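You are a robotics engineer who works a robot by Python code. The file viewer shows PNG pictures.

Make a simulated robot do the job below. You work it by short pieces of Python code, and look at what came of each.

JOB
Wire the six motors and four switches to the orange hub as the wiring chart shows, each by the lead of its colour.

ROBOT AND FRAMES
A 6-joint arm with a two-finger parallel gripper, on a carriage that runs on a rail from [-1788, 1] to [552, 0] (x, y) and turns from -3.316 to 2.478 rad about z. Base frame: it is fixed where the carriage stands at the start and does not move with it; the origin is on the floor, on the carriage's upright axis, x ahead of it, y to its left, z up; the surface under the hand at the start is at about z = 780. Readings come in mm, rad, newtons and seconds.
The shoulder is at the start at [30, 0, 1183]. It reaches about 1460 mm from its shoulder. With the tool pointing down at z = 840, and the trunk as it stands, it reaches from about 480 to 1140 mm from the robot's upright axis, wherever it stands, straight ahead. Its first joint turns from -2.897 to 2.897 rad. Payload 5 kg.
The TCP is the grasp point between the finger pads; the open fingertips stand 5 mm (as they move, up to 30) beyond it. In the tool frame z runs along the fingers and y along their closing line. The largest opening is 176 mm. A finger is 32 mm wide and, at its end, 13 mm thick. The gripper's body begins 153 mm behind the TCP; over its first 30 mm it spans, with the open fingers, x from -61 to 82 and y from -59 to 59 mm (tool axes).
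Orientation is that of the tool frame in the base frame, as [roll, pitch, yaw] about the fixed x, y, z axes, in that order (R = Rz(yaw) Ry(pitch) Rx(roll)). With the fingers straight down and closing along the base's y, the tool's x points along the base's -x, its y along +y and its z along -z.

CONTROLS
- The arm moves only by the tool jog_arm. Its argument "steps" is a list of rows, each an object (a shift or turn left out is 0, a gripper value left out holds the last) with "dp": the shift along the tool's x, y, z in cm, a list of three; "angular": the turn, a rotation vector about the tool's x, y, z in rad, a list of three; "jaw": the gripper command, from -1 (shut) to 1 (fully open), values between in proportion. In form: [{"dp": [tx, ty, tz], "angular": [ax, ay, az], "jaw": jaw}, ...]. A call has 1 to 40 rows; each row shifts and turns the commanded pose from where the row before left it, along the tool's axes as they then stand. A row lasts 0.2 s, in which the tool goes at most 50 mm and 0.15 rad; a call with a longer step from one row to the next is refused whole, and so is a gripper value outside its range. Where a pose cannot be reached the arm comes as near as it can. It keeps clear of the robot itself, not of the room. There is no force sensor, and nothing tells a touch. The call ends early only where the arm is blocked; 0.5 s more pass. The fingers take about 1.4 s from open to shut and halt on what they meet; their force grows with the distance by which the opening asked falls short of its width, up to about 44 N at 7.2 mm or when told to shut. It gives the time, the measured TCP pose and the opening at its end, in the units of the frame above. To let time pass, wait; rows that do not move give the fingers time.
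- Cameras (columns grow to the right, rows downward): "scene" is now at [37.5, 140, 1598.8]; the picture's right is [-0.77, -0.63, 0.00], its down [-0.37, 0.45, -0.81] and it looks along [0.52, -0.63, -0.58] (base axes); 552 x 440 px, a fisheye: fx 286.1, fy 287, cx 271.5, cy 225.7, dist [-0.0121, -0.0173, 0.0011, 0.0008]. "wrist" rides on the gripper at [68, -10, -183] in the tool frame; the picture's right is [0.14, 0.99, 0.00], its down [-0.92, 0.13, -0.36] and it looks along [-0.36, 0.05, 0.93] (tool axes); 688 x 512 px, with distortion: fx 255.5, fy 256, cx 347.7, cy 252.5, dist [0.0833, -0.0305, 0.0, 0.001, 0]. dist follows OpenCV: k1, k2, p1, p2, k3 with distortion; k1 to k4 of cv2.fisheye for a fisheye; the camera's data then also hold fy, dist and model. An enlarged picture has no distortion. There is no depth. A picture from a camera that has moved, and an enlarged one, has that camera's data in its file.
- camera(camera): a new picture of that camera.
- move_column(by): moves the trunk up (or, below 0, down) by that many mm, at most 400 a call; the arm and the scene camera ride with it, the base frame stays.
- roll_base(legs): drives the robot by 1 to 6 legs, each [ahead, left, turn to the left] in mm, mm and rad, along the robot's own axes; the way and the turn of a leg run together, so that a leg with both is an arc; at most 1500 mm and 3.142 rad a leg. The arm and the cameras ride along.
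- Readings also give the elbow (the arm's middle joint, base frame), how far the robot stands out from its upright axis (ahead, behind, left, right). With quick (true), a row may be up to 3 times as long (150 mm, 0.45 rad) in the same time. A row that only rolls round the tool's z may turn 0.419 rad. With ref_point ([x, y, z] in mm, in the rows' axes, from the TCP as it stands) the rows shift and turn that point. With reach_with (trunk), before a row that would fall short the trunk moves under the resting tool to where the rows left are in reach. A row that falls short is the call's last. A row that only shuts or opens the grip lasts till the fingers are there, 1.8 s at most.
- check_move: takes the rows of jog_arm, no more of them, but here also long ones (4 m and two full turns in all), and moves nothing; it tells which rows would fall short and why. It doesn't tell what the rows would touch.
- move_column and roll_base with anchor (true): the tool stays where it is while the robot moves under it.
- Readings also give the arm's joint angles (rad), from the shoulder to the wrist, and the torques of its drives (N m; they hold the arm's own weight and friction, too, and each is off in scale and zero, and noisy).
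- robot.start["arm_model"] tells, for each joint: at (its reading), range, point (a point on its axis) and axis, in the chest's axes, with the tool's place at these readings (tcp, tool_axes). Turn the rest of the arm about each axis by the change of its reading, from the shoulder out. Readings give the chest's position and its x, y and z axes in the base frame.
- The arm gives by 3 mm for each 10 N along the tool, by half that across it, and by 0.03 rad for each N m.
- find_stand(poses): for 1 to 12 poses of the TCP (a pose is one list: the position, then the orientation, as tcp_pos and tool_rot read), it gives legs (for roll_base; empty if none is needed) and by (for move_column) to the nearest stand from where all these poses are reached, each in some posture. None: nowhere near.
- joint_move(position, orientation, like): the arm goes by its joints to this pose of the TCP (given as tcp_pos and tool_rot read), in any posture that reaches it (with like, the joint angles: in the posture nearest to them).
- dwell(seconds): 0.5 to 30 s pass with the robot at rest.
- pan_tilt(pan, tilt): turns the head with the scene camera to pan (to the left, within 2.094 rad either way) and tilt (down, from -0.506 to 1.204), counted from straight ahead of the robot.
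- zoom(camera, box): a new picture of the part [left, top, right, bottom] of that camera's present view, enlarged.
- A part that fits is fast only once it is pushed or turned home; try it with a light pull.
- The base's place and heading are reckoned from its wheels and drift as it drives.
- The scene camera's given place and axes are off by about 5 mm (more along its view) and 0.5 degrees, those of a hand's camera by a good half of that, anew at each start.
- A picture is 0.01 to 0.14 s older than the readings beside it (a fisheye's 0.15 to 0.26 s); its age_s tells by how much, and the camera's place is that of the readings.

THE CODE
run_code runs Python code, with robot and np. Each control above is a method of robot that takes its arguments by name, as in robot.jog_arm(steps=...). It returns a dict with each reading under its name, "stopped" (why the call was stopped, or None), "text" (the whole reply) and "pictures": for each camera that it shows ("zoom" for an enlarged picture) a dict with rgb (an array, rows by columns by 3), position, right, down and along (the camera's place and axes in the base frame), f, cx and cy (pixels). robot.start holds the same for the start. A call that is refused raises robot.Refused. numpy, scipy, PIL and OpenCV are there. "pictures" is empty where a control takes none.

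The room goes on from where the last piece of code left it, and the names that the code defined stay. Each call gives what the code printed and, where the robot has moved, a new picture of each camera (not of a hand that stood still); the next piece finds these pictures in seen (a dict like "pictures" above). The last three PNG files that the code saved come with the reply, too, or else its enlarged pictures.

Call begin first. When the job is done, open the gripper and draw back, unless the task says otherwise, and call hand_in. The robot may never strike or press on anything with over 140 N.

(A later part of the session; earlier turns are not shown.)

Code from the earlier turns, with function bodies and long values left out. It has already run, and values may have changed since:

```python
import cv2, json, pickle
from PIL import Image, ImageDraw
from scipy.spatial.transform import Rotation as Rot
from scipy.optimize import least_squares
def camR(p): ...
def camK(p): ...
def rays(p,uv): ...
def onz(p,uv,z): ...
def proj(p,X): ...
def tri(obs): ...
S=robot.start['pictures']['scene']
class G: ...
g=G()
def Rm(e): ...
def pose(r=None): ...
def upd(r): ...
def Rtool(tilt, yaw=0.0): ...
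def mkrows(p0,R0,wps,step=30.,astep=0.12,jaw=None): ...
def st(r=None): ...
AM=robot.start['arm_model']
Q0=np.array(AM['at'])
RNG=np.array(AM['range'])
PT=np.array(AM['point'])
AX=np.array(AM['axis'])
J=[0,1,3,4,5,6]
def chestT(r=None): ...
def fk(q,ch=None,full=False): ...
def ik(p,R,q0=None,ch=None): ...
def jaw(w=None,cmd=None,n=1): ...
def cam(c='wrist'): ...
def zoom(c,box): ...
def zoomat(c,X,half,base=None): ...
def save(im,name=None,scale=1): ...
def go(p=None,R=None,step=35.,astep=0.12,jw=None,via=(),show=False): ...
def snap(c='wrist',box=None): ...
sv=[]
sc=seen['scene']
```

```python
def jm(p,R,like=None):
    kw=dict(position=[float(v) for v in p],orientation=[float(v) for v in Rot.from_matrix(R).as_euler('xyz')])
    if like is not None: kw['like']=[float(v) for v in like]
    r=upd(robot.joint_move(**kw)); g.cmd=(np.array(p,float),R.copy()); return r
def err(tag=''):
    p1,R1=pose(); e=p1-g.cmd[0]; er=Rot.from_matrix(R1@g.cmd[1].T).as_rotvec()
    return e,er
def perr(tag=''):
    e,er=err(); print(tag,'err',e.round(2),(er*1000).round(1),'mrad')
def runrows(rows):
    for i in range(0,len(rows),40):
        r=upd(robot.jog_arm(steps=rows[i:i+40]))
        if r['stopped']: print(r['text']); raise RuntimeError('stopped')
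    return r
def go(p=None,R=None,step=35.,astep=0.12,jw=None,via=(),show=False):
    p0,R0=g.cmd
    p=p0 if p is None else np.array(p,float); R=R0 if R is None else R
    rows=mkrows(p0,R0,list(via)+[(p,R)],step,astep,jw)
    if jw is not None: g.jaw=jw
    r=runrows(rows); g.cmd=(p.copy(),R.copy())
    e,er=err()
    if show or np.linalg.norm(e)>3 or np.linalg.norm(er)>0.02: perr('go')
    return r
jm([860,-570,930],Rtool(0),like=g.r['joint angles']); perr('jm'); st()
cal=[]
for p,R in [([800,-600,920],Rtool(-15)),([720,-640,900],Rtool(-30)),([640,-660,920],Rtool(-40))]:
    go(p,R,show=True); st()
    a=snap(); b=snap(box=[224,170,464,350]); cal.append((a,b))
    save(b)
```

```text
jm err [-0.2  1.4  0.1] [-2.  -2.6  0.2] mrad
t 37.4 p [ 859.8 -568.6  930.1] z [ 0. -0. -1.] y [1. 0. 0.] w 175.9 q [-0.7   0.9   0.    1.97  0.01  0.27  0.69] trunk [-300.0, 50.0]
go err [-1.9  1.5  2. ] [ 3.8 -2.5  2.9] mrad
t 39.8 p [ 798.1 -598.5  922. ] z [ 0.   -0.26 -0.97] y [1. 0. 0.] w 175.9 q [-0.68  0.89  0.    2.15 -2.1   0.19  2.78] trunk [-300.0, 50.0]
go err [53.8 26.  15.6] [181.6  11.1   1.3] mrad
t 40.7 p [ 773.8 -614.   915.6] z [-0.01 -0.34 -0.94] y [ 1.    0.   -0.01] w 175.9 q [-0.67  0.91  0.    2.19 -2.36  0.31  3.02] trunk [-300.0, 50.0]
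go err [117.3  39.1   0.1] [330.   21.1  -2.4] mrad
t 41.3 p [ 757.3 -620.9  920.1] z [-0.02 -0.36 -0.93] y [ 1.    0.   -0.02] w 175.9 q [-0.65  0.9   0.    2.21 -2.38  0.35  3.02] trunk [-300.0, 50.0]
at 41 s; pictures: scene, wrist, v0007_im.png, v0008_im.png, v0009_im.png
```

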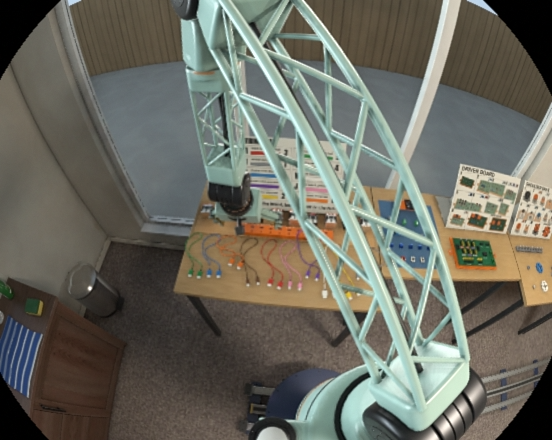

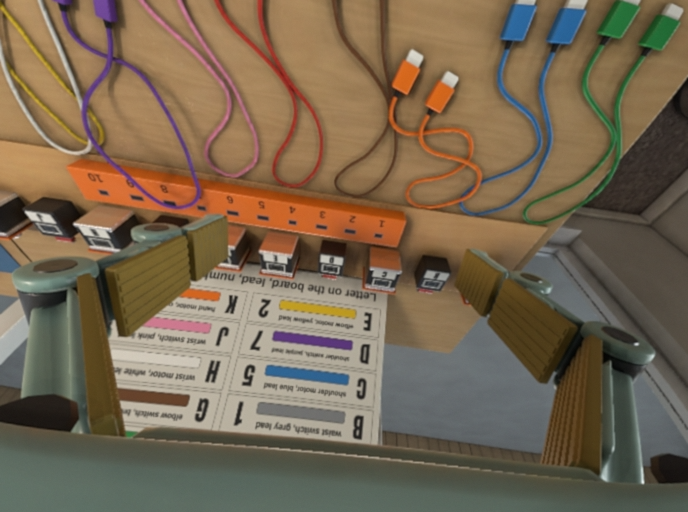

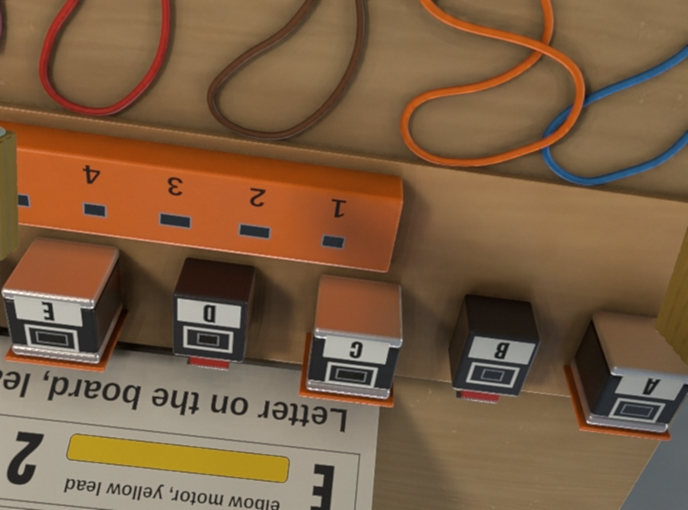

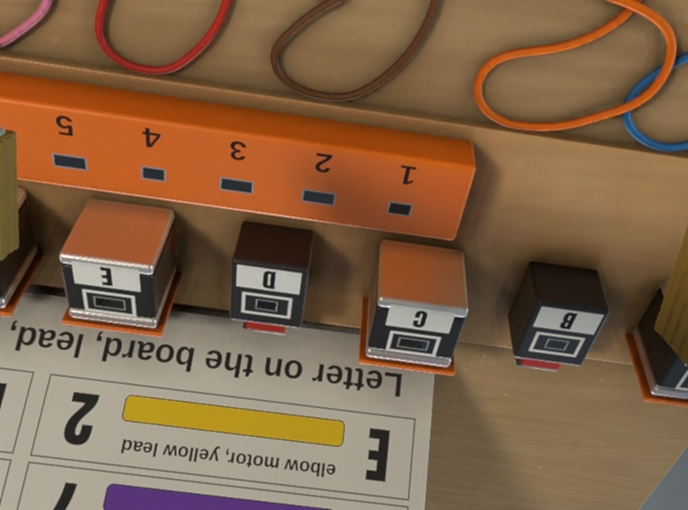

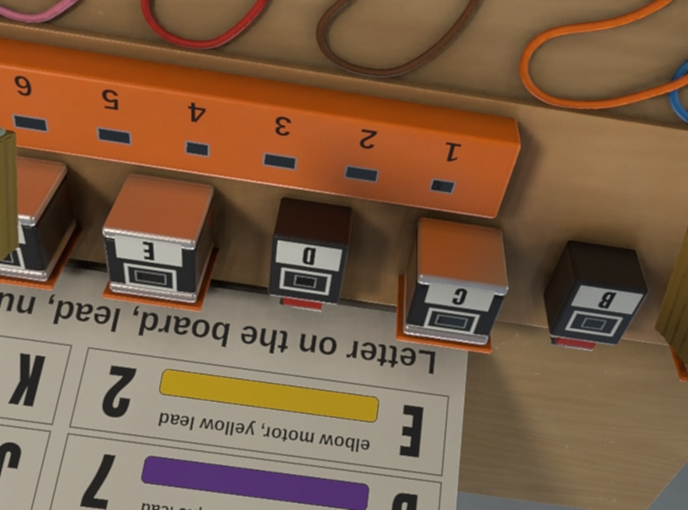

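```python
print(g.r['text']); print(g.r.keys())
def bestq(p,R):
    best=None
    for s in ([0,0.9,0,2.2,0,0.8,0],[0,0.9,0,2.2,0,-0.8,0]):
        s=np.array(s,float); c,C=chestT(); w=np.array(p)-333*R[:,2]-c; wl=C.T@w; s[0]=-np.arctan2(wl[1],wl[0]-30) + 0
        s[0]=Q0[0]-(np.arctan2(wl[1],wl[0]-30)-np.arctan2(PT[5][1],PT[5][0]-30))
        for q7 in (-1.5,0,1.5):
            s[6]=q7
            q,e=ik(np.array(p,float),R,s)
            if e<1:
                c_=abs(q[4])+0.3*abs(q[6])
                if best is None or c_<best[0]: best=(c_,q)
    return None if best is None else best[1]
def jpath(q0,q1,n=10):
    return np.array([fk(np.array(q0)+(np.array(q1)-np.array(q0))*t)[0] for t in np.linspace(0,1,n+1)])
p,R=pose(); jm(p+[0,0,60],R,like=g.r['joint angles']); st()
q=bestq([720,-630,980],Rtool(-30)); print(q); print(jpath(g.r['joint angles'],q))
```

```text
time_s: 41.3
tcp_pos: [757.3, -620.9, 920.1]
tool_rot: [-3.119, 0.368, 1.58]
width: 175.9
joint angles: [-0.653, 0.901, 0.0, 2.213, -2.375, 0.349, 3.025]
joint torques: [3.41, -64.53, 1.92, -4.32, -1.05, 0.83, 0.36]
elbow: [727.6, -458.8, 1701.1]
out of reach, approached as far as the arm can: row 1 (row 1: joint 6 at its end (1 is at the shoulder); short by 10.0 mm and 0.035 rad)
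joints allow a turn about the tool's z of: [0.0, -5.934]
trunk travel left (down, up): [-300.0, 50.0]
robot x, y, heading: [396.8, -3.2, -1.561]
stands out: [640.0, 247.0, 476.0, 2419.0]
chest position: [401.0, -0.2, 1332.9]
chest axes: [[0.0065, -1.0, -0.0002], [1.0, 0.0065, -0.0003], [0.0003, -0.0002, 1.0]]
head pan, tilt: [0.101, 0.948]
dict_keys(['stopped', 'text', 'time_s', 'tcp_pos', 'tool_rot', 'width', 'joint angles', 'joint torques', 'elbow', 'out of reach, approached as far as the arm can', "joints allow a turn about the tool's z of", 'trunk travel left (down, up)', 'robot x, y, heading', 'stands out', 'chest position', 'chest axes', 'head pan, tilt', 'pictures'])
t 42.5 p [ 758.6 -622.3  979.9] z [-0.02 -0.36 -0.93] y [ 1.   -0.   -0.03] w 175.9 q [-0.65  0.8   0.    2.23 -2.17  0.29  2.81] trunk [-300.0, 50.0]
[-0.63  0.83  0.    2.35  0.6  -0.55  0.04]
[[ 758.44 -621.94  981.46]
 [ 742.4  -581.06  967.1 ]
 [ 741.91 -543.27  957.23]
 [ 753.81 -514.63  951.54]
 [ 772.97 -499.44  949.39]
 [ 793.04 -499.63  950.02]
 [ 807.44 -514.53  952.72]
 [ 810.36 -540.9   957.02]
 [ 797.57 -573.43  962.79]
 [ 767.19 -605.48  970.26]
 [ 720.   -630.    980.  ]]
at 43 s; pictures: scene, wrist
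```

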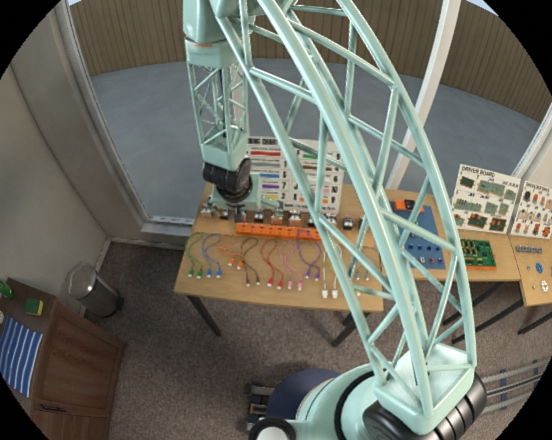

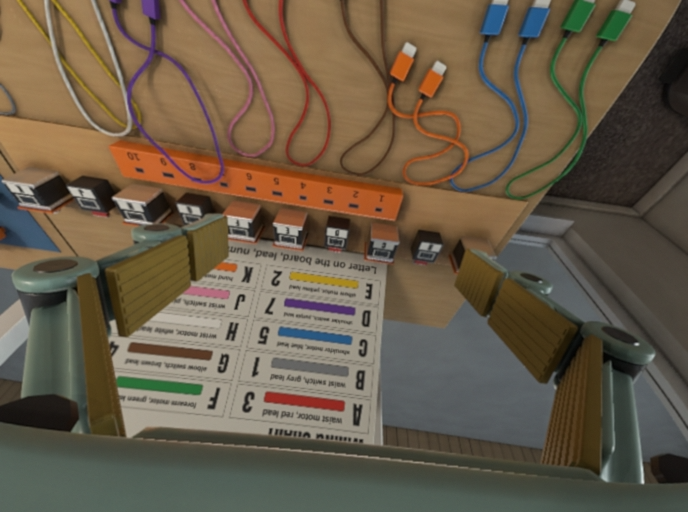

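```python
def runrows(rows):
    for i in range(0,len(rows),40):
        r=upd(robot.jog_arm(steps=rows[i:i+40]))
        bad=[k for k in r if k.startswith('out of reach')]
        if r['stopped'] or bad:
            print(r['text']); g.cmd=pose(); g.cmd_unsure=True; raise RuntimeError('stopped or short')
    return r
def predict(wps,n_mm=25,n_rad=0.08):
    q=np.array(g.r['joint angles']); p0,R0=g.cmd; qs=[q]
    for p1,R1 in wps:
        p1=np.array(p1,float); rv=Rot.from_matrix(R0.T@R1).as_rotvec()
        n=int(max(1,np.ceil(np.linalg.norm(p1-p0)/n_mm),np.ceil(np.linalg.norm(rv)/n_rad)))
        for i in range(1,n+1):
            q,e=ik(p0+(p1-p0)*i/n,R0@Rot.from_rotvec(rv*i/n).as_matrix(),q)
            if e>1: return None,'unreachable %s'%q
            qs.append(q)
        p0,R0=p1,R1
    qs=np.array(qs)
    if np.abs(qs[:,4]).max()>2.2 or np.abs(np.diff(qs,axis=0)).max()>0.7: return None,'flip %s'%qs[-1]
    return qs,'ok'
def go(p=None,R=None,step=35.,astep=0.12,jw=None,via=(),show=False,check=True):
    p0,R0=g.cmd
    p=p0 if p is None else np.array(p,float); R=R0 if R is None else R
    if check:
        qs,msg=predict(list(via)+[(p,R)])
        if qs is None: raise RuntimeError('path: '+msg)
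    rows=mkrows(p0,R0,list(via)+[(p,R)],step,astep,jw)
    if jw is not None: g.jaw=jw
    r=runrows(rows); g.cmd=(p.copy(),R.copy())
    e,er=err()
    if show or np.linalg.norm(e)>4 or np.linalg.norm(er)>0.02: perr('go')
    return r
jm([720,-630,980],Rtool(-30),like=q); perr('jm'); st()
cal=[]
for p,R in [([720,-660,900],Rtool(-30)),([860,-690,900],Rtool(-35,-10)),([640,-690,890],Rtool(-42)),([560,-680,900],Rtool(-35,15)),([480,-680,890],Rtool(-30)),([370,-700,900],Rtool(-35,-15))]:
    go(p,R,show=True); st()
    a=snap(); b=snap(box=[224,150,464,330]); cal.append((a,b))
    save(b)
```

```text
jm err [ 0.  -0.9  0.2] [-0.4 -4.8 -2. ] mrad
t 48.9 p [ 720.  -630.9  980.2] z [ 0.   -0.5  -0.87] y [ 1.   -0.    0.01] w 175.9 q [-0.63  0.83  0.    2.35  0.6  -0.55  0.04] trunk [-300.0, 50.0]
go err [-1.7  1.3 -1. ] [-0.4 -1.4 -4. ] mrad
t 50.0 p [ 718.3 -658.7  899. ] z [-0.   -0.5  -0.87] y [ 1. -0.  0.] w 175.9 q [-0.6   0.98  0.    2.26  0.52 -0.61  0.1 ] trunk [-300.0, 50.0]
go err [1.8 1.2 0.2] [ 1.8  5.2 -4. ] mrad
t 51.4 p [ 861.8 -688.8  900.2] z [-0.11 -0.56 -0.82] y [ 0.98 -0.18 -0.01] w 175.9 q [-0.81  1.02  0.    1.99  1.18 -0.55 -0.23] trunk [-300.0, 50.0]
go err [ 1.8  0.3 -2.2] [-1.  -1.9  4.9] mrad
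t 53.2 p [ 641.8 -689.7  887.8] z [ 0.01 -0.67 -0.74] y [1.   0.01 0.  ] w 175.9 q [-0.49  1.08  0.    2.36  0.38 -1.01  0.17] trunk [-300.0, 50.0]
go err [ 0.5  1.8 -1.2] [-1.9  2.5  4.3] mrad
t 54.2 p [ 560.5 -678.2  898.8] z [ 0.15 -0.56 -0.82] y [ 0.96  0.26 -0.  ] w 175.9 q [-0.23  1.02  0.    2.43 -0.02 -0.92 -0.01] trunk [-300.0, 50.0]
go err [-3.2  0.6 -0.5] [ 2.6 -8.3  5. ] mrad
t 55.3 p [ 476.8 -679.4  889.5] z [ 0.01 -0.5  -0.87] y [1.   0.01 0.01] w 175.9 q [-0.14  1.01  0.    2.41  0.09 -0.8   0.07] trunk [-300.0, 50.0]
go err [-2.4  0.6 -1.5] [-0.  -7.3 -0.1] mrad
t 56.6 p [ 367.6 -699.4  898.5] z [-0.14 -0.55 -0.82] y [ 0.97 -0.26  0.01] w 175.9 q [-0.02  1.02  0.    2.41  0.21 -0.89  0.11] trunk [-300.0, 50.0]
at 57 s; pictures: scene, wrist, v0013_im.png, v0014_im.png, v0015_im.png
```

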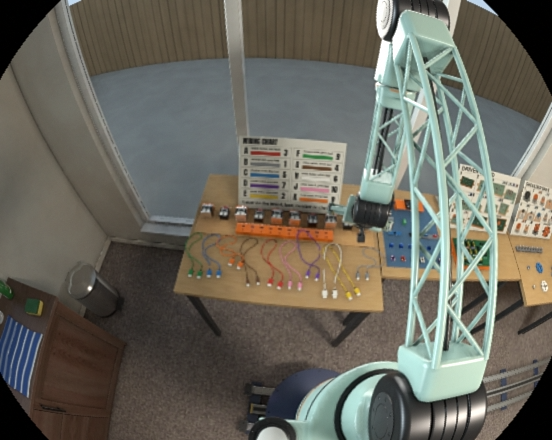

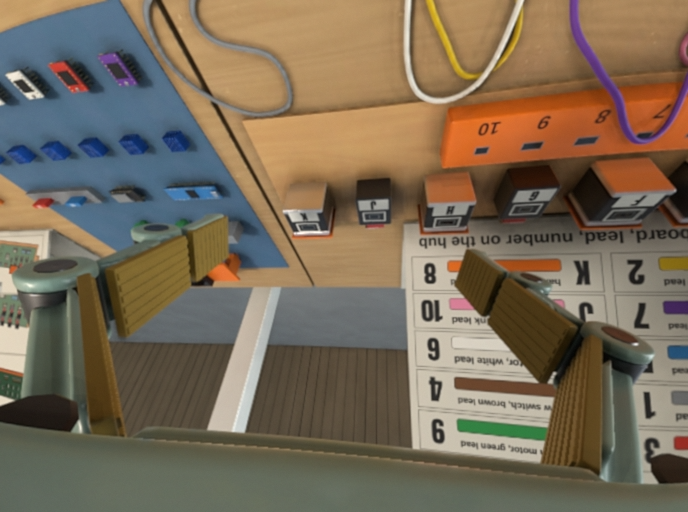

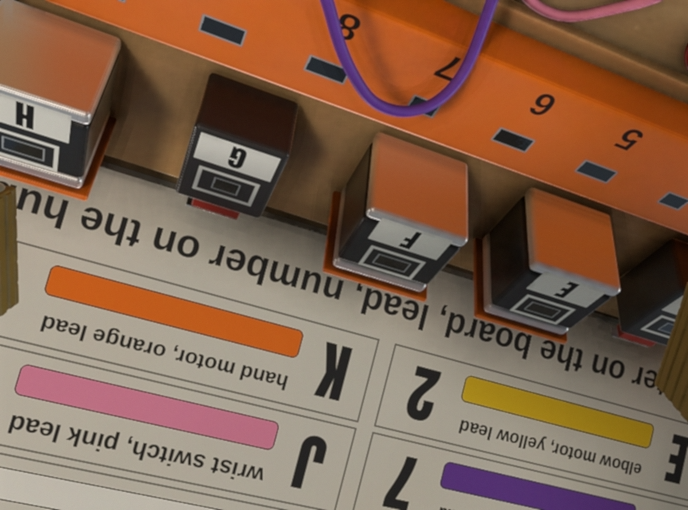

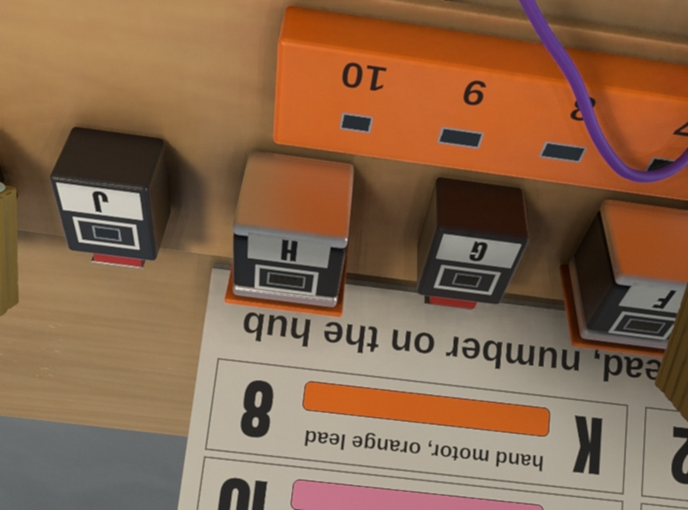

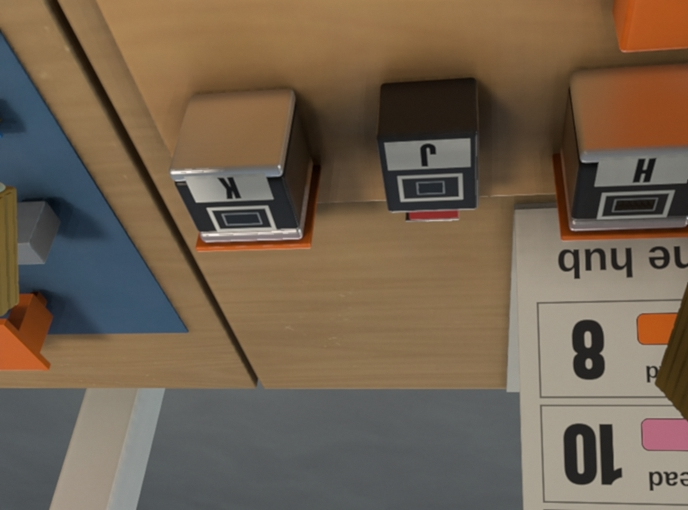

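```python
SOCK={str(i):np.array([798.5-36*(i-1),-688+0.2*(i-1),811.5]) for i in range(1,11)}
for i,L in enumerate('ABCDEFGHJK'):
    SOCK[L]=np.array([456+71.3*(7-i),-751,832 if L in 'ACEFHK' else 822.])
def ortho(p,c,hx,hy,res=0.1,ex=(1,0,0),ey=(0,1,0),interp=cv2.INTER_CUBIC):
    nx=int(round(2*hx/res))+1;ny=int(round(2*hy/res))+1
    xs=(np.arange(nx)-(nx-1)/2)*res; ys=-(np.arange(ny)-(ny-1)/2)*res
    X=np.array(c,float)+xs[None,:,None]*np.array(ex,float)+ys[:,None,None]*np.array(ey,float)
    cc=(X.reshape(-1,3)-p['position'])@camR(p)
    x=cc[:,0]/cc[:,2];y=cc[:,1]/cc[:,2]
    if p.get('model')=='fisheye':
        k=p['dist'];r=np.hypot(x,y);th=np.arctan(r);s=th*(1+k[0]*th**2+k[1]*th**4+k[2]*th**6+k[3]*th**8)/np.maximum(r,1e-9);x=x*s;y=y*s
    elif p.get('dist') is not None:
        k=p['dist'];r2=x*x+y*y;s=1+k[0]*r2+k[1]*r2**2+k[4]*r2**3
        x,y=x*s+2*k[2]*x*y+k[3]*(r2+2*x*x),y*s+k[2]*(r2+2*y*y)+2*k[3]*x*y
    u=(p['f']*x+p['cx']).reshape(ny,nx).astype(np.float32);v=(p.get('fy',p['f'])*y+p['cy']).reshape(ny,nx).astype(np.float32)
    return cv2.remap(np.ascontiguousarray(p['rgb']),u,v,interp,borderMode=cv2.BORDER_CONSTANT)
def inview(p,X,m=25):
    u,v=proj(p,X)[0]; h,w=p['rgb'].shape[:2]
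    return m<u<w-m and m<v<h-m and (np.array(X)-p['position'])@p['along']>0
def sheet(ims,cols,labels=None):
    h=max(i.shape[0] for i in ims);w=max(i.shape[1] for i in ims)
    rows=(len(ims)+cols-1)//cols
    out=np.zeros((rows*(h+2),cols*(w+2),3),np.uint8)
    for k,im in enumerate(ims):
        im=im.copy()
        if labels: cv2.putText(im,str(labels[k]),(2,12),0,0.45,(0,255,255),1)
        r,c=divmod(k,cols); out[r*(h+2):r*(h+2)+im.shape[0],c*(w+2):c*(w+2)+im.shape[1]]=im
    return out
views=[s[1] for s in sv]+[c[1] for c in cal]
ims=[];lab=[];cand=[]
for vi,v in enumerate(views):
    for k,X in SOCK.items():
        if inview(v,X): ims.append(ortho(v,X,18,12,0.3));lab.append(f'{vi}:{k}');cand.append((vi,k))
save(sheet(ims,10,lab))
perr('before'); upd(robot.dwell(seconds=2)); perr('after')
z=zoomat('wrist',SOCK['J'],57); save(z)
z=zoomat('wrist',SOCK['10'],57); save(z)
```

```text
before err [-2.4  0.6 -1.5] [-0.  -7.3 -0.1] mrad
after err [-1.9  0.8 -1.5] [-1.3 -4.4  1.2] mrad
at 59 s; pictures: scene, wrist, v0016_im.png, v0017_im.png, v0018_im.png
```

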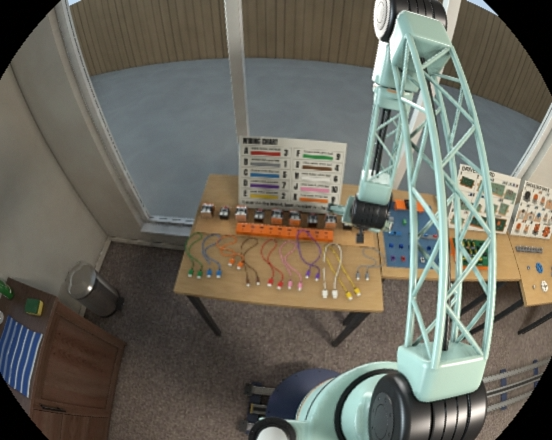

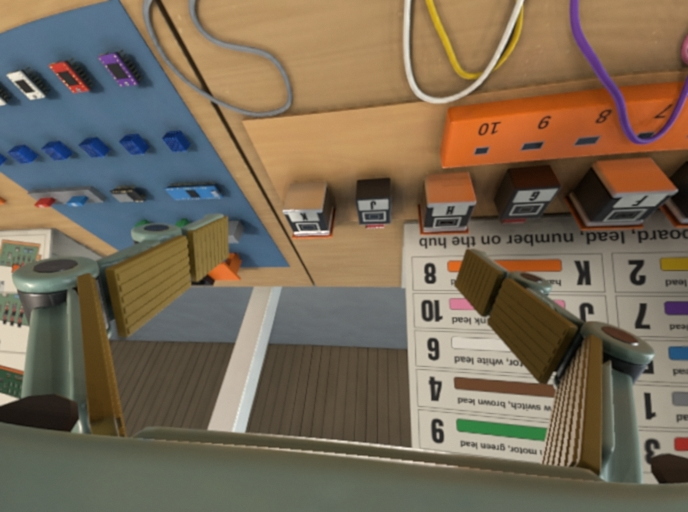

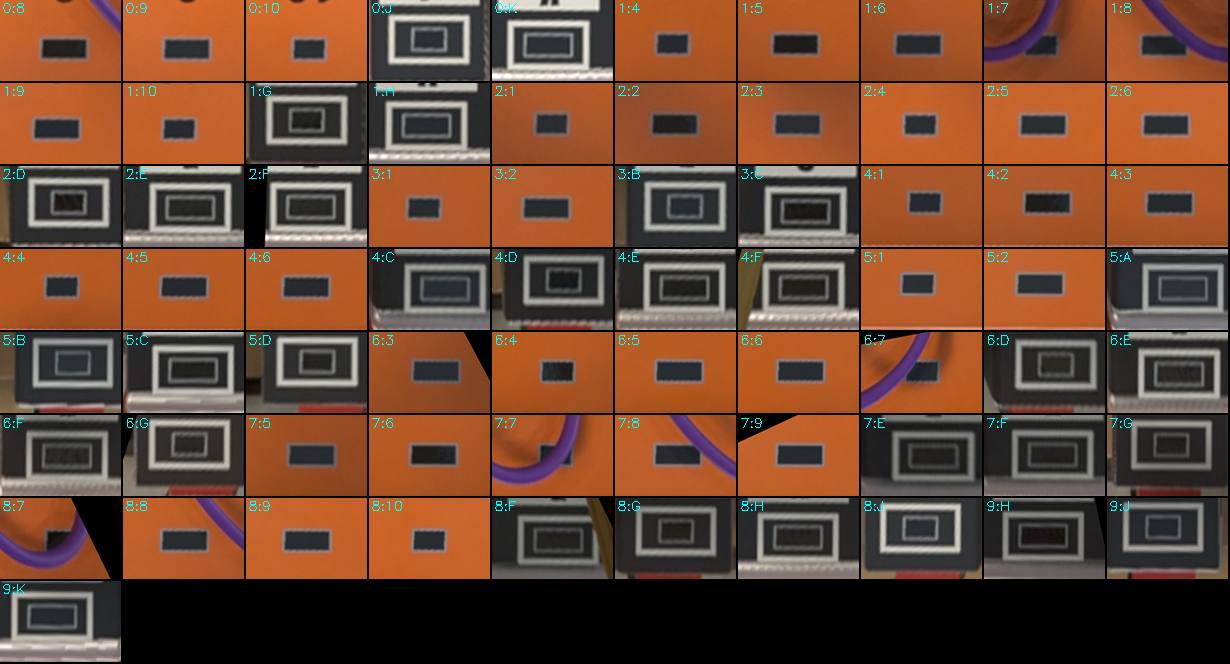

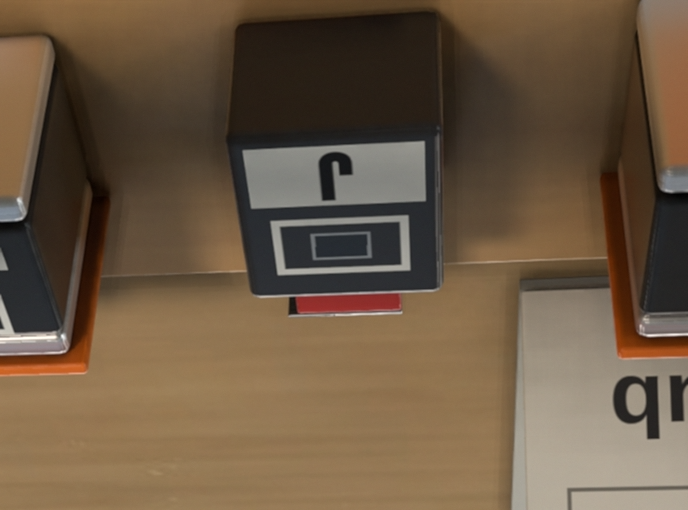

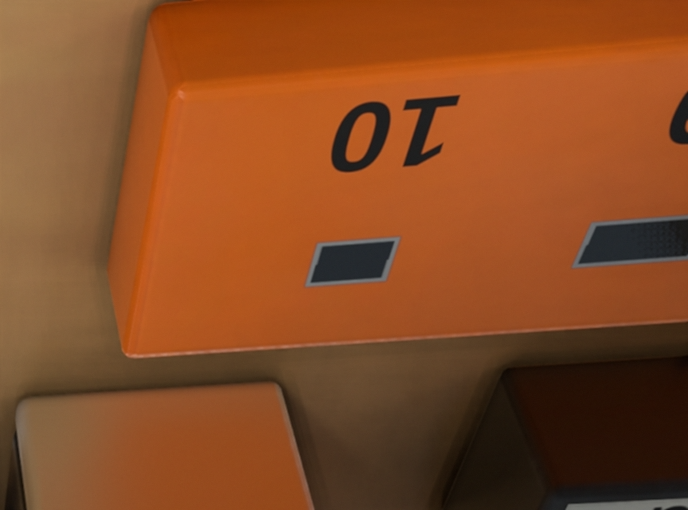

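```python
WIDE=set('ACEFHK')|{'2','3','5','6','8','9'}
def subpix(Rr):
    j,i=np.unravel_index(np.argmax(Rr),Rr.shape); dx=dy=0
    if 0<i<Rr.shape[1]-1: dx=0.5*(Rr[j,i-1]-Rr[j,i+1])/(Rr[j,i-1]-2*Rr[j,i]+Rr[j,i+1])
    if 0<j<Rr.shape[0]-1: dy=0.5*(Rr[j-1,i]-Rr[j+1,i])/(Rr[j-1,i]-2*Rr[j,i]+Rr[j+1,i])
    return i+dx,j+dy,Rr[j,i]
def rectT(hx,hy,w,h,res):
    nx=int(round(2*hx/res))+1;ny=int(round(2*hy/res))+1
    xs=(np.arange(nx)-(nx-1)/2)*res; ys=(np.arange(ny)-(ny-1)/2)*res
    return (np.clip((w/2-np.abs(xs))/0.4+0.5,0,1)[None,:]*np.clip((h/2-np.abs(ys))/0.4+0.5,0,1)[:,None]).astype(np.float32)
def detsock(p,k,X=None,search=6):
    X=SOCK[k] if X is None else X; res=0.15
    if k.isdigit():
        hx,hy=9,5.4; T=rectT(hx,hy,14.2 if k in WIDE else 10.2,6.6,res)
        o=ortho(p,X,hx+search,hy+search,res).astype(np.float32)
        f=np.clip(1-(o[...,0]-o[...,2])/(np.percentile(o[...,0]-o[...,2],70)+1e-3),0,1).astype(np.float32)
    else:
        hx,hy=13.5,8.1; T=rectT(hx,hy,24.2,14.4,res)-rectT(hx,hy,20.4,10.8,res)
        o=ortho(p,X,hx+search,hy+search,res).astype(np.float32); f=o.mean(2)
    Rr=cv2.matchTemplate(f,T,cv2.TM_CCOEFF_NORMED); i,j,s=subpix(Rr)
    d=np.array([(i-(Rr.shape[1]-1)/2)*res,-(j-(Rr.shape[0]-1)/2)*res,0])
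    return X+d,float(s)
obs=[]
for vi,k in cand:
    X,s=detsock(views[vi],k)
    print(f'{vi}:{k} {s:.2f}',end=' | ')
    if s>(0.95 if k.isdigit() else 0.75): obs.append((vi,k,proj(views[vi],X)[0]))
print(len(obs))
def corrected(p,mount,dv=None):
    q=dict(p); R=camR(p); R=Rot.from_matrix(R).as_matrix()
    pos=p['position']+R@mount[:3]; R2=R@Rot.from_rotvec(mount[3:]).as_matrix()
    if dv is not None:
        pos=pos+dv[:3]; R2=Rot.from_rotvec(dv[3:]).as_matrix()@R2
    q['position']=pos;q['right'],q['down'],q['along']=R2.T
    return q
def pinproj(p,X):
    c=(np.array(X,float).reshape(-1,3)-p['position'])@camR(p)
    return np.c_[p['f']*c[:,0]/c[:,2]+p['cx'],p['f']*c[:,1]/c[:,2]+p['cy']]
keys=list(SOCK)
def BA(views,obs,sp=0.4,sr=0.002):
    nv=len(views)
    def un(x): return x[:6],x[6:66].reshape(20,3),x[66:].reshape(nv,6)
    def f(x):
        m,Xs,dv=un(x); cs=[corrected(views[i],m,dv[i]) for i in range(nv)]
        r=[(pinproj(cs[vi],Xs[keys.index(k)])[0]-uv)/0.4 for vi,k,uv in obs]
        hub=Xs[:10]; dev=Xs[10:]
        pri=[m[:3]/3,m[3:]/0.006,(dv[:,:3]/sp).ravel(),(dv[:,3:]/sr).ravel(),np.diff(hub,2,axis=0).ravel()/0.05,
             (hub[0,2]-hub[9,2:3])/0.1,np.diff(dev[:,0],2)/0.3,np.diff(dev[[0,2,4,5,7,9],2])/0.1,np.diff(dev[[1,3,6,8],2])/0.1,(Xs-np.array([SOCK[k] for k in keys])).ravel()/30]
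        return np.concatenate(r+pri)
    x0=np.r_[np.zeros(6),np.array([SOCK[k] for k in keys]).ravel(),np.zeros(6*nv)]
    s=least_squares(f,x0,x_scale='jac',loss='soft_l1')
    cov=np.linalg.inv(s.jac.T@s.jac)
    return un(s.x)+(s,np.sqrt(np.diag(cov)))
m,Xs,dv,s,sd=BA(views,obs)
print('mount',m[:3],m[3:]*1000,'sd',sd[:3],sd[3:6]*1000)
print('rms px',np.sqrt(np.mean((s.fun[:2*len(obs)]*0.4)**2)))
for k,X in zip(keys,Xs): print(k,X)
print(np.c_[dv[:,:3],dv[:,3:]*1000])
```

```text
0:8 0.95 | 0:9 0.95 | 0:10 0.95 | 0:J 0.93 | 0:K 0.85 | 1:4 0.95 | 1:5 0.95 | 1:6 0.95 | 1:7 0.69 | 1:8 0.74 | 1:9 0.95 | 1:10 0.95 | 1:G 0.93 | 1:H 0.86 | 2:1 0.95 | 2:2 0.95 | 2:3 0.95 | 2:4 0.95 | 2:5 0.95 | 2:6 0.95 | 2:D 0.93 | 2:E 0.87 | 2:F 0.86 | 3:1 0.95 | 3:2 0.95 | 3:B 0.93 | 3:C 0.86 | 4:1 0.95 | 4:2 0.95 | 4:3 0.95 | 4:4 0.95 | 4:5 0.95 | 4:6 0.95 | 4:C 0.88 | 4:D 0.92 | 4:E 0.83 | 4:F 0.78 | 5:1 0.96 | 5:2 0.95 | 5:A 0.89 | 5:B 0.93 | 5:C 0.83 | 5:D 0.93 | 6:3 0.94 | 6:4 0.95 | 6:5 0.94 | 6:6 0.94 | 6:7 0.66 | 6:D 0.92 | 6:E 0.85 | 6:F 0.73 | 6:G 0.92 | 7:5 0.94 | 7:6 0.95 | 7:7 0.68 | 7:8 0.78 | 7:9 0.95 | 7:E 0.90 | 7:F 0.88 | 7:G 0.92 | 8:7 0.55 | 8:8 0.95 | 8:9 0.95 | 8:10 0.96 | 8:F 0.86 | 8:G 0.93 | 8:H 0.83 | 8:J 0.93 | 9:H 0.88 | 9:J 0.92 | 9:K 0.79 | 48
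mount [-0.29 -3.25  1.4 ] [ 4.65  4.98 -1.89] sd [1.45 0.87 0.91] [4.65 1.87 1.36]
rms px 0.06713778139693412
1 [ 798.79 -683.77  808.93]
2 [ 762.82 -683.74  808.94]
3 [ 726.85 -683.71  808.94]
4 [ 690.88 -683.68  808.95]
5 [ 654.89 -683.65  808.95]
6 [ 618.9  -683.61  808.95]
7 [ 582.91 -683.58  808.94]
8 [ 546.92 -683.55  808.94]
9 [ 510.93 -683.52  808.94]
10 [ 474.94 -683.48  808.93]
A [ 960.4  -748.    828.53]
B [ 888.54 -747.93  816.59]
C [ 816.66 -747.87  828.53]
D [ 744.76 -747.8   816.59]
E [ 672.8  -747.87  828.52]
F [ 600.79 -747.8   828.51]
G [ 528.82 -747.56  816.6 ]
H [ 456.91 -747.63  828.52]
J [ 384.95 -747.34  816.59]
K [ 312.94 -747.31  828.52]
[[-0.15  0.08 -0.12  1.54  0.84 -1.18]
 [ 0.13  0.03  0.    0.11 -0.66  0.61]
 [-0.02  0.02  0.16 -0.62  1.17  0.37]
 [ 0.15 -0.03 -0.14  0.87 -0.74  1.48]
 [-0.21 -0.22 -0.01 -0.74  0.37 -1.79]
 [ 0.06  0.07  0.13 -0.61 -0.51 -0.07]
 [-0.3  -0.14 -0.26  0.64  0.25 -1.19]
 [ 0.05  0.01  0.03 -0.29 -0.48 -0.12]
 [ 0.02  0.19  0.17  0.13 -0.24  1.23]
 [ 0.21 -0.05  0.03 -0.38 -0.49  1.62]]
at 59 s; pictures: none, as the robot has not moved
```

```python
def gj(p,R,minz=None,q=None):
    q=bestq(p,R) if q is None else q
    if q is None: raise RuntimeError('no ik')
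    path=jpath(g.r['joint angles'],q)
    lo=path[:,2].min()
    if minz is not None and lo<minz: raise RuntimeError('path dips to %.0f'%lo)
    return jm(p,R,like=q)
go([420,-660,960],Rtool(-25))
cal2=[]
for p,R in [([560,-670,930],Rtool(-25,80)),([700,-680,930],Rtool(-20,130)),([700,-670,930],Rtool(-25,-80)),([740,-640,930],Rtool(18,0)),([480,-630,930],Rtool(22,0))]:
    gj(p,R,minz=900); upd(robot.dwell(seconds=0.5)); st()
    a=snap()
    vis=[k for k in keys if inview(a,SOCK[k],60)]
    uv=proj(a,[SOCK[k] for k in vis]); j=np.argmin(np.linalg.norm(uv-[344,230],axis=1))
    b=zoomat('wrist',SOCK[vis[j]],120,a); b['tcp']=pose(); cal2.append((a,b))
save(sheet([c[1]['rgb'][::2,::2] for c in cal2],3))
```

```text
t 63.9 p [ 558.6 -669.2  930.1] z [ 0.41 -0.07 -0.91] y [0.17 0.98 0.  ] w 175.9 q [-0.03  0.91  0.    2.17 -1.52 -0.43  0.17] trunk [-300.0, 50.0]
t 69.9 p [ 699.6 -680.3  931.6] z [ 0.26  0.22 -0.94] y [-0.65  0.76 -0.  ] w 175.9 q [-0.28  0.95  0.    1.85  0.62  0.57 -2.55] trunk [-300.0, 50.0]
t 80.3 p [ 699.6 -669.4  931. ] z [-0.41 -0.07 -0.91] y [ 0.17 -0.98  0.  ] w 175.9 q [-0.61  0.97  0.    1.85 -0.69  0.64  2.63] trunk [-300.0, 50.0]
t 85.7 p [ 738.6 -640.3  930.9] z [-0.    0.31 -0.95] y [ 1.   -0.01 -0.  ] w 175.9 q [-0.44  0.97  0.    1.76  0.2   0.7   0.27] trunk [-300.0, 50.0]
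t 88.6 p [ 480.4 -629.7  931.4] z [-0.    0.37 -0.93] y [1. 0. 0.] w 175.9 q [-0.1   0.94  0.    1.91  0.07  0.67  0.05] trunk [-300.0, 50.0]
at 89 s; pictures: scene, wrist, v0019_im.png
```

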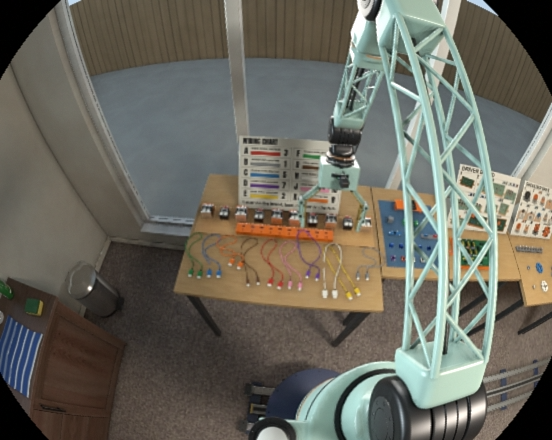

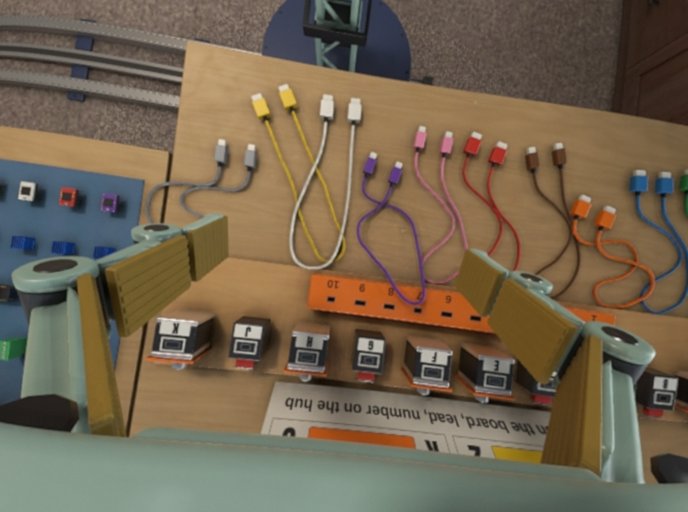

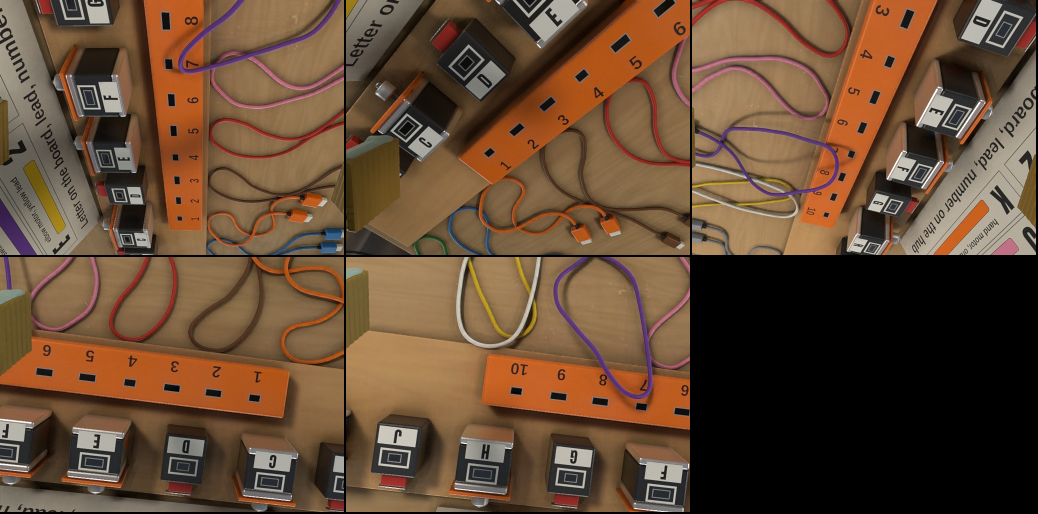

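```python
for k,X in zip(keys,Xs): SOCK[k]=X.copy()
views=[s[1] for s in sv]+[c[1] for c in cal]+[c[1] for c in cal2]
obs=[]
for vi,v in enumerate(views):
    vc=corrected(v,m)
    for k in keys:
        if inview(vc,SOCK[k]):
            X,s_=detsock(vc,k,search=5)
            if s_>(0.92 if k.isdigit() else 0.78): obs.append((vi,k,proj(vc,X)[0]))
print(len(obs))
m,Xs,dv,s,sd=BA(views,obs)
print('mount',m[:3],m[3:]*1000,'sd',sd[:3],sd[3:6]*1000)
print('rms px',np.sqrt(np.mean((s.fun[:2*len(obs)]*0.4)**2)))
for k,X in zip(keys,Xs): print(k,X)
print(np.c_[dv[:,:3],dv[:,3:]*1000])
# camera relative to tool as given
for v in views[:3]+views[-2:]:
    p,R=v['tcp']; print(R.T@(v['position']-p),(R.T@camR(v)).T.ravel().round(4).tolist())
```

```text
112
mount [-0.11 -3.7   2.64] [-0.52  3.87 -2.  ] sd [0.39 0.48 0.49] [1.39 1.13 1.15]
rms px 0.07501612139630544
1 [ 799.06 -685.71  808.67]
2 [ 763.08 -685.67  808.67]
3 [ 727.1  -685.63  808.67]
4 [ 691.11 -685.59  808.68]
5 [ 655.12 -685.55  808.68]
6 [ 619.12 -685.5   808.67]
7 [ 583.12 -685.46  808.67]
8 [ 547.11 -685.43  808.68]
9 [ 511.1  -685.39  808.68]
10 [ 475.09 -685.35  808.67]
A [ 960.75 -749.8   828.71]
B [ 888.87 -749.86  816.68]
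C [ 816.96 -749.71  828.71]
D [ 745.02 -749.69  816.68]
E [ 673.03 -749.6   828.71]
F [ 601.01 -749.52  828.7 ]
G [ 529.   -749.46  816.69]
H [ 457.   -749.44  828.68]
J [ 384.96 -749.33  816.68]
K [ 312.88 -749.27  828.68]
[[-0.15 -0.12 -0.31  0.45  2.01 -0.35]
 [ 0.23  0.    0.11 -0.78 -0.94  0.68]
 [ 0.02 -0.08  0.17 -1.51  0.65  0.51]
 [ 0.19 -0.13 -0.12  0.03 -0.97  2.33]
 [-0.19 -0.21  0.03 -0.92  0.03 -1.41]
 [ 0.26  0.12  0.22 -0.94 -1.86  0.43]
 [-0.34 -0.25 -0.33  0.7   0.26 -0.5 ]
 [-0.09  0.04  0.1  -0.66  0.76  0.06]
 [ 0.04  0.27  0.33 -0.33 -0.09  1.6 ]
 [ 0.36 -0.01  0.17 -0.98 -1.12  2.34]
 [-1.27  0.02 -0.09  0.15  1.74 -0.05]
 [ 0.34  0.04 -0.29  0.23 -0.14 -0.58]
 [-0.18  0.07 -0.28  1.09 -0.72 -1.34]
 [-0.04  0.07  0.45  0.    0.87  0.03]
 [ 0.06  0.18 -0.14  2.82 -0.12 -1.38]]
[  67.09   -8.52 -183.77] [0.137, 0.9906, -0.0, -0.9243, 0.1279, -0.3594, -0.356, 0.0492, 0.9332]
[  68.88  -11.24 -182.71] [0.1392, 0.9903, -0.0016, -0.9228, 0.1292, -0.3631, -0.3593, 0.0519, 0.9318]
[  69.01   -9.21 -183.44] [0.1392, 0.9903, -0.0008, -0.9236, 0.1294, -0.3608, -0.3572, 0.0509, 0.9326]
[  68.58   -7.42 -181.56] [0.1397, 0.9902, 0.0009, -0.9217, 0.1304, -0.3653, -0.3618, 0.0502, 0.9308]
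[  67.2    -8.91 -183.05] [0.1384, 0.9904, 0.0017, -0.9233, 0.1296, -0.3619, -0.3586, 0.0484, 0.9323]
at 89 s; pictures: none, as the robot has not moved
```

```python
for k,X in zip(keys,Xs): SOCK[k]=X.copy()
MOUNT=m.copy()
rr=robot.camera(camera='wrist'); print(rr.keys(), rr['text'])
# nominal camera in the tool frame: average
Rs=[];ts=[]
for v in views+[dict(robot.start['pictures']['wrist'],tcp=pose(robot.start))]:
    p,R=v['tcp']; ts.append(R.T@(v['position']-p)); Rs.append(R.T@camR(v))
print(np.mean(ts,0),np.std(ts,0),ts[-1]); RCN=Rot.from_matrix(Rs).mean().as_matrix(); print(RCN.T.round(4).tolist())
go([480,-520,1000],Rtool(22))
for i in range(3):
    upd(robot.dwell(seconds=0.5)); a=cam(); p,R=pose(); print(p,g.r['tool_rot'],a['position'],R.T@(a['position']-p),g.r['joint angles'])
fp={}
for w in [176,60,26,17]:
    jaw(w); print(g.r['width'])
    fp[w]=(snap(box=[160,190,540,330] if w>100 else [285,195,405,285]),g.r['width'])
save(fp[176][0]);save(fp[26][0]);save(fp[17][0])
```

```text
dict_keys(['stopped', 'text', 'taken', 'pictures']) taken
[  67.98   -8.87 -183.01] [1.14 1.03 0.7 ] [  66.89   -7.67 -183.13]
[[0.138, 0.9904, 0.0002], [-0.9231, 0.1287, -0.3623], [-0.3588, 0.0498, 0.9321]]
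[ 481. -519. 1000.] [-3.141, -0.383, 1.572] [ 471.2 -524.3 1194.6] [  67.82   -9.91 -182.47] [-0.124, 0.78, 0.0, 2.178, 0.089, 0.564, 0.045]
[ 481.1 -519.  1000. ] [-3.14, -0.383, 1.573] [ 471.2 -524.4 1194.6] [  67.73  -10.2  -182.49] [-0.124, 0.78, 0.0, 2.178, 0.089, 0.565, 0.045]
[ 481.1 -519.  1000. ] [-3.14, -0.383, 1.573] [ 471.2 -524.4 1194.6] [  67.73  -10.2  -182.49] [-0.124, 0.78, 0.0, 2.178, 0.089, 0.565, 0.045]
175.9
59.9
26.2
17.1
at 95 s; pictures: scene, wrist, v0020_im.png, v0021_im.png, v0022_im.png
```

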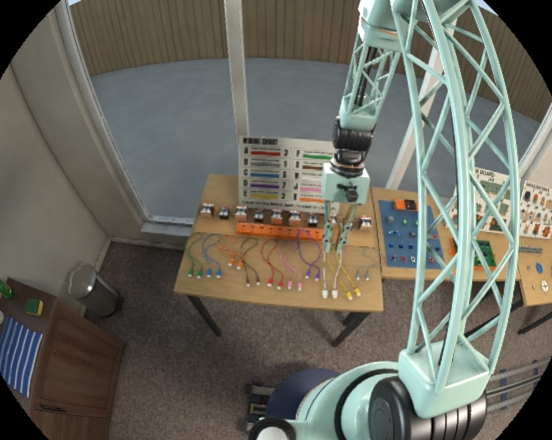

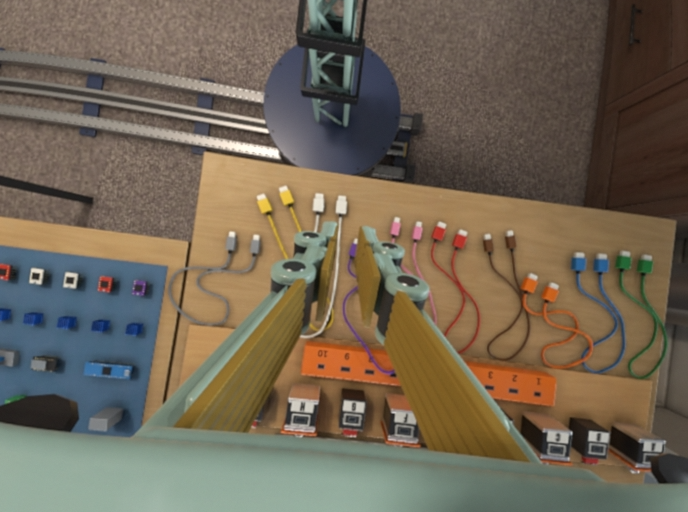

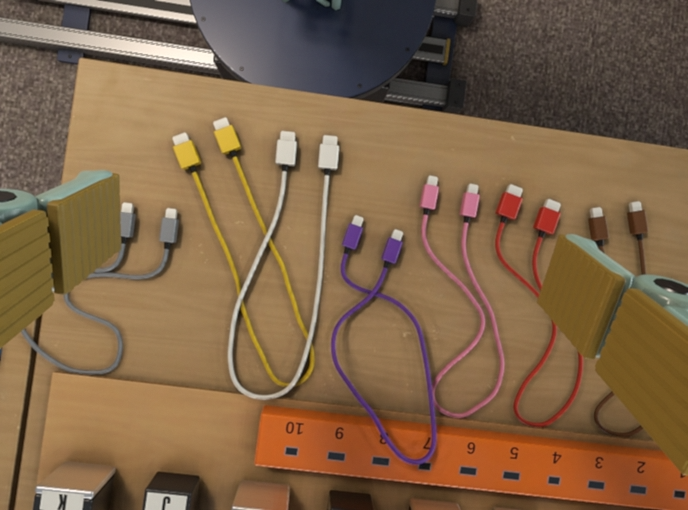

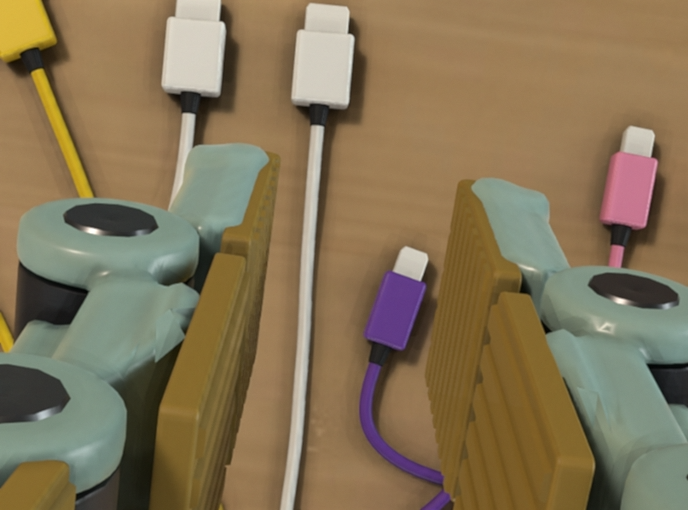

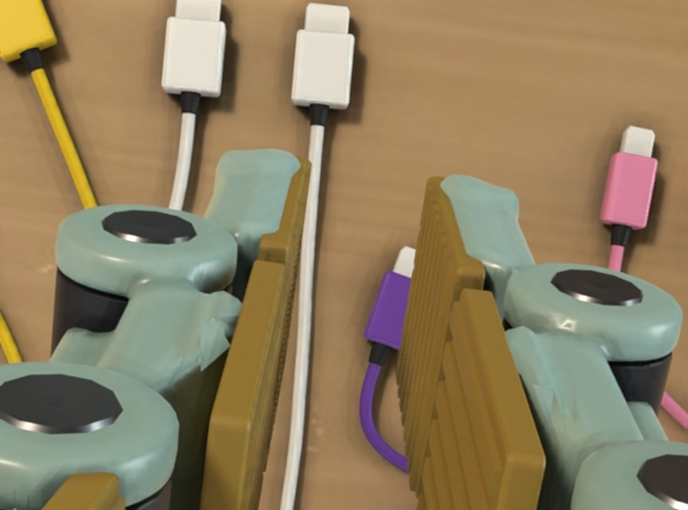

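```python
TCN=np.array([68,-9.5,-183.])
def toolpose(p):
    R=Rot.from_matrix(camR(p)@RCN.T).as_matrix(); return p['position']-R@TCN,R
def cal_(p):
    q=corrected(p,MOUNT); q['tool']=toolpose(p); return q
def intool(p):
    q=dict(p); t,R=p['tool']; q['position']=R.T@(p['position']-t)
    for a in ('right','down','along'): q[a]=R.T@p[a]
    return q
def onplane(p,uv,n,d):
    r=rays(p,uv); n=np.array(n,float); t=(d-p['position']@n)/(r@n); return p['position']+r*t[:,None]
a=intool(cal_(fp[176][0])); print(a['position'])
print('176 L',onplane(a,[[119,172],[119,250],[58,203],[60,293]],[0,1,0],-88))
print('176 R',onplane(a,[[565,235],[539,301],[619,281],[590,358]],[0,1,0],88))
a=intool(cal_(fp[26][0]))
print('26',onplane(a,[[280,154],[458,181]],[1,0,0],15),onplane(a,[[458,181],[426,360]],[0,1,0],13.1))
a=intool(cal_(fp[17][0]))
print('17',onplane(a,[[311,161],[428,178]],[1,0,0],15),onplane(a,[[428,178],[398,355]],[0,1,0],8.55))
vs=[corrected(s_[2],MOUNT,dv[i]) for i,s_ in enumerate(sv)]
w2=cal_(fp[26][0])
print('white2 body top corners')
for uv0,uv1,uv2 in [([546,163],[156,88],[296,33]),([591,162],[198,89],[354,35]),([583,211],[198,147],[349,107]),([541,209],[156,147],[292,104])]:
    print(tri([(vs[0],uv0),(vs[1],uv1),(w2,uv2)]))
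sc=seen['scene']
zs=zoom('scene',[290,250,370,310]); save(zs)
save(sheet([ortho(vs[0],[475,-450,785],40,30,0.15),ortho(vs[1],[475,-450,785],40,30,0.15),ortho(w2,[475,-450,785],40,30,0.15)],3))
```

```text
[  70.45   -9.96 -179.2 ]
176 L [[ 16.74 -88.     2.44]
 [-15.29 -88.     0.58]
 [ 17.21 -88.   -40.41]
 [-12.11 -88.   -43.03]]
176 R [[ 17.09  88.    -1.75]
 [-14.38  88.     1.29]
 [ 16.32  88.   -41.55]
 [-12.75  88.   -42.11]]
26 [[ 15.   -13.33  30.28]
 [ 15.    13.25  28.89]] [[ 15.35  13.1   27.57]
 [-14.04  13.1   29.04]]
17 [[15.   -8.66 28.74]
 [15.    8.72 28.25]] [[ 15.52   8.55  26.31]
 [-13.26   8.55  27.66]]
white2 body top corners
(array([ 464.2 , -436.19,  784.68]), [1.6300683335585686, 0.5068273887071866, 1.1811349346116504])
(array([ 481.13, -434.69,  788.2 ]), [0.9479584994755486, 0.6075169717313941, 1.2767238594924124])
(array([ 482.35, -454.19,  789.45]), [0.7618821641046026, 0.696164077275189, 1.1231350434309688])
(array([ 465.61, -455.77,  787.8 ]), [0.4892304474934825, 0.8212479450776339, 0.36701758054789035])
at 95 s; pictures: v0023_im.png, v0024_im.png
```

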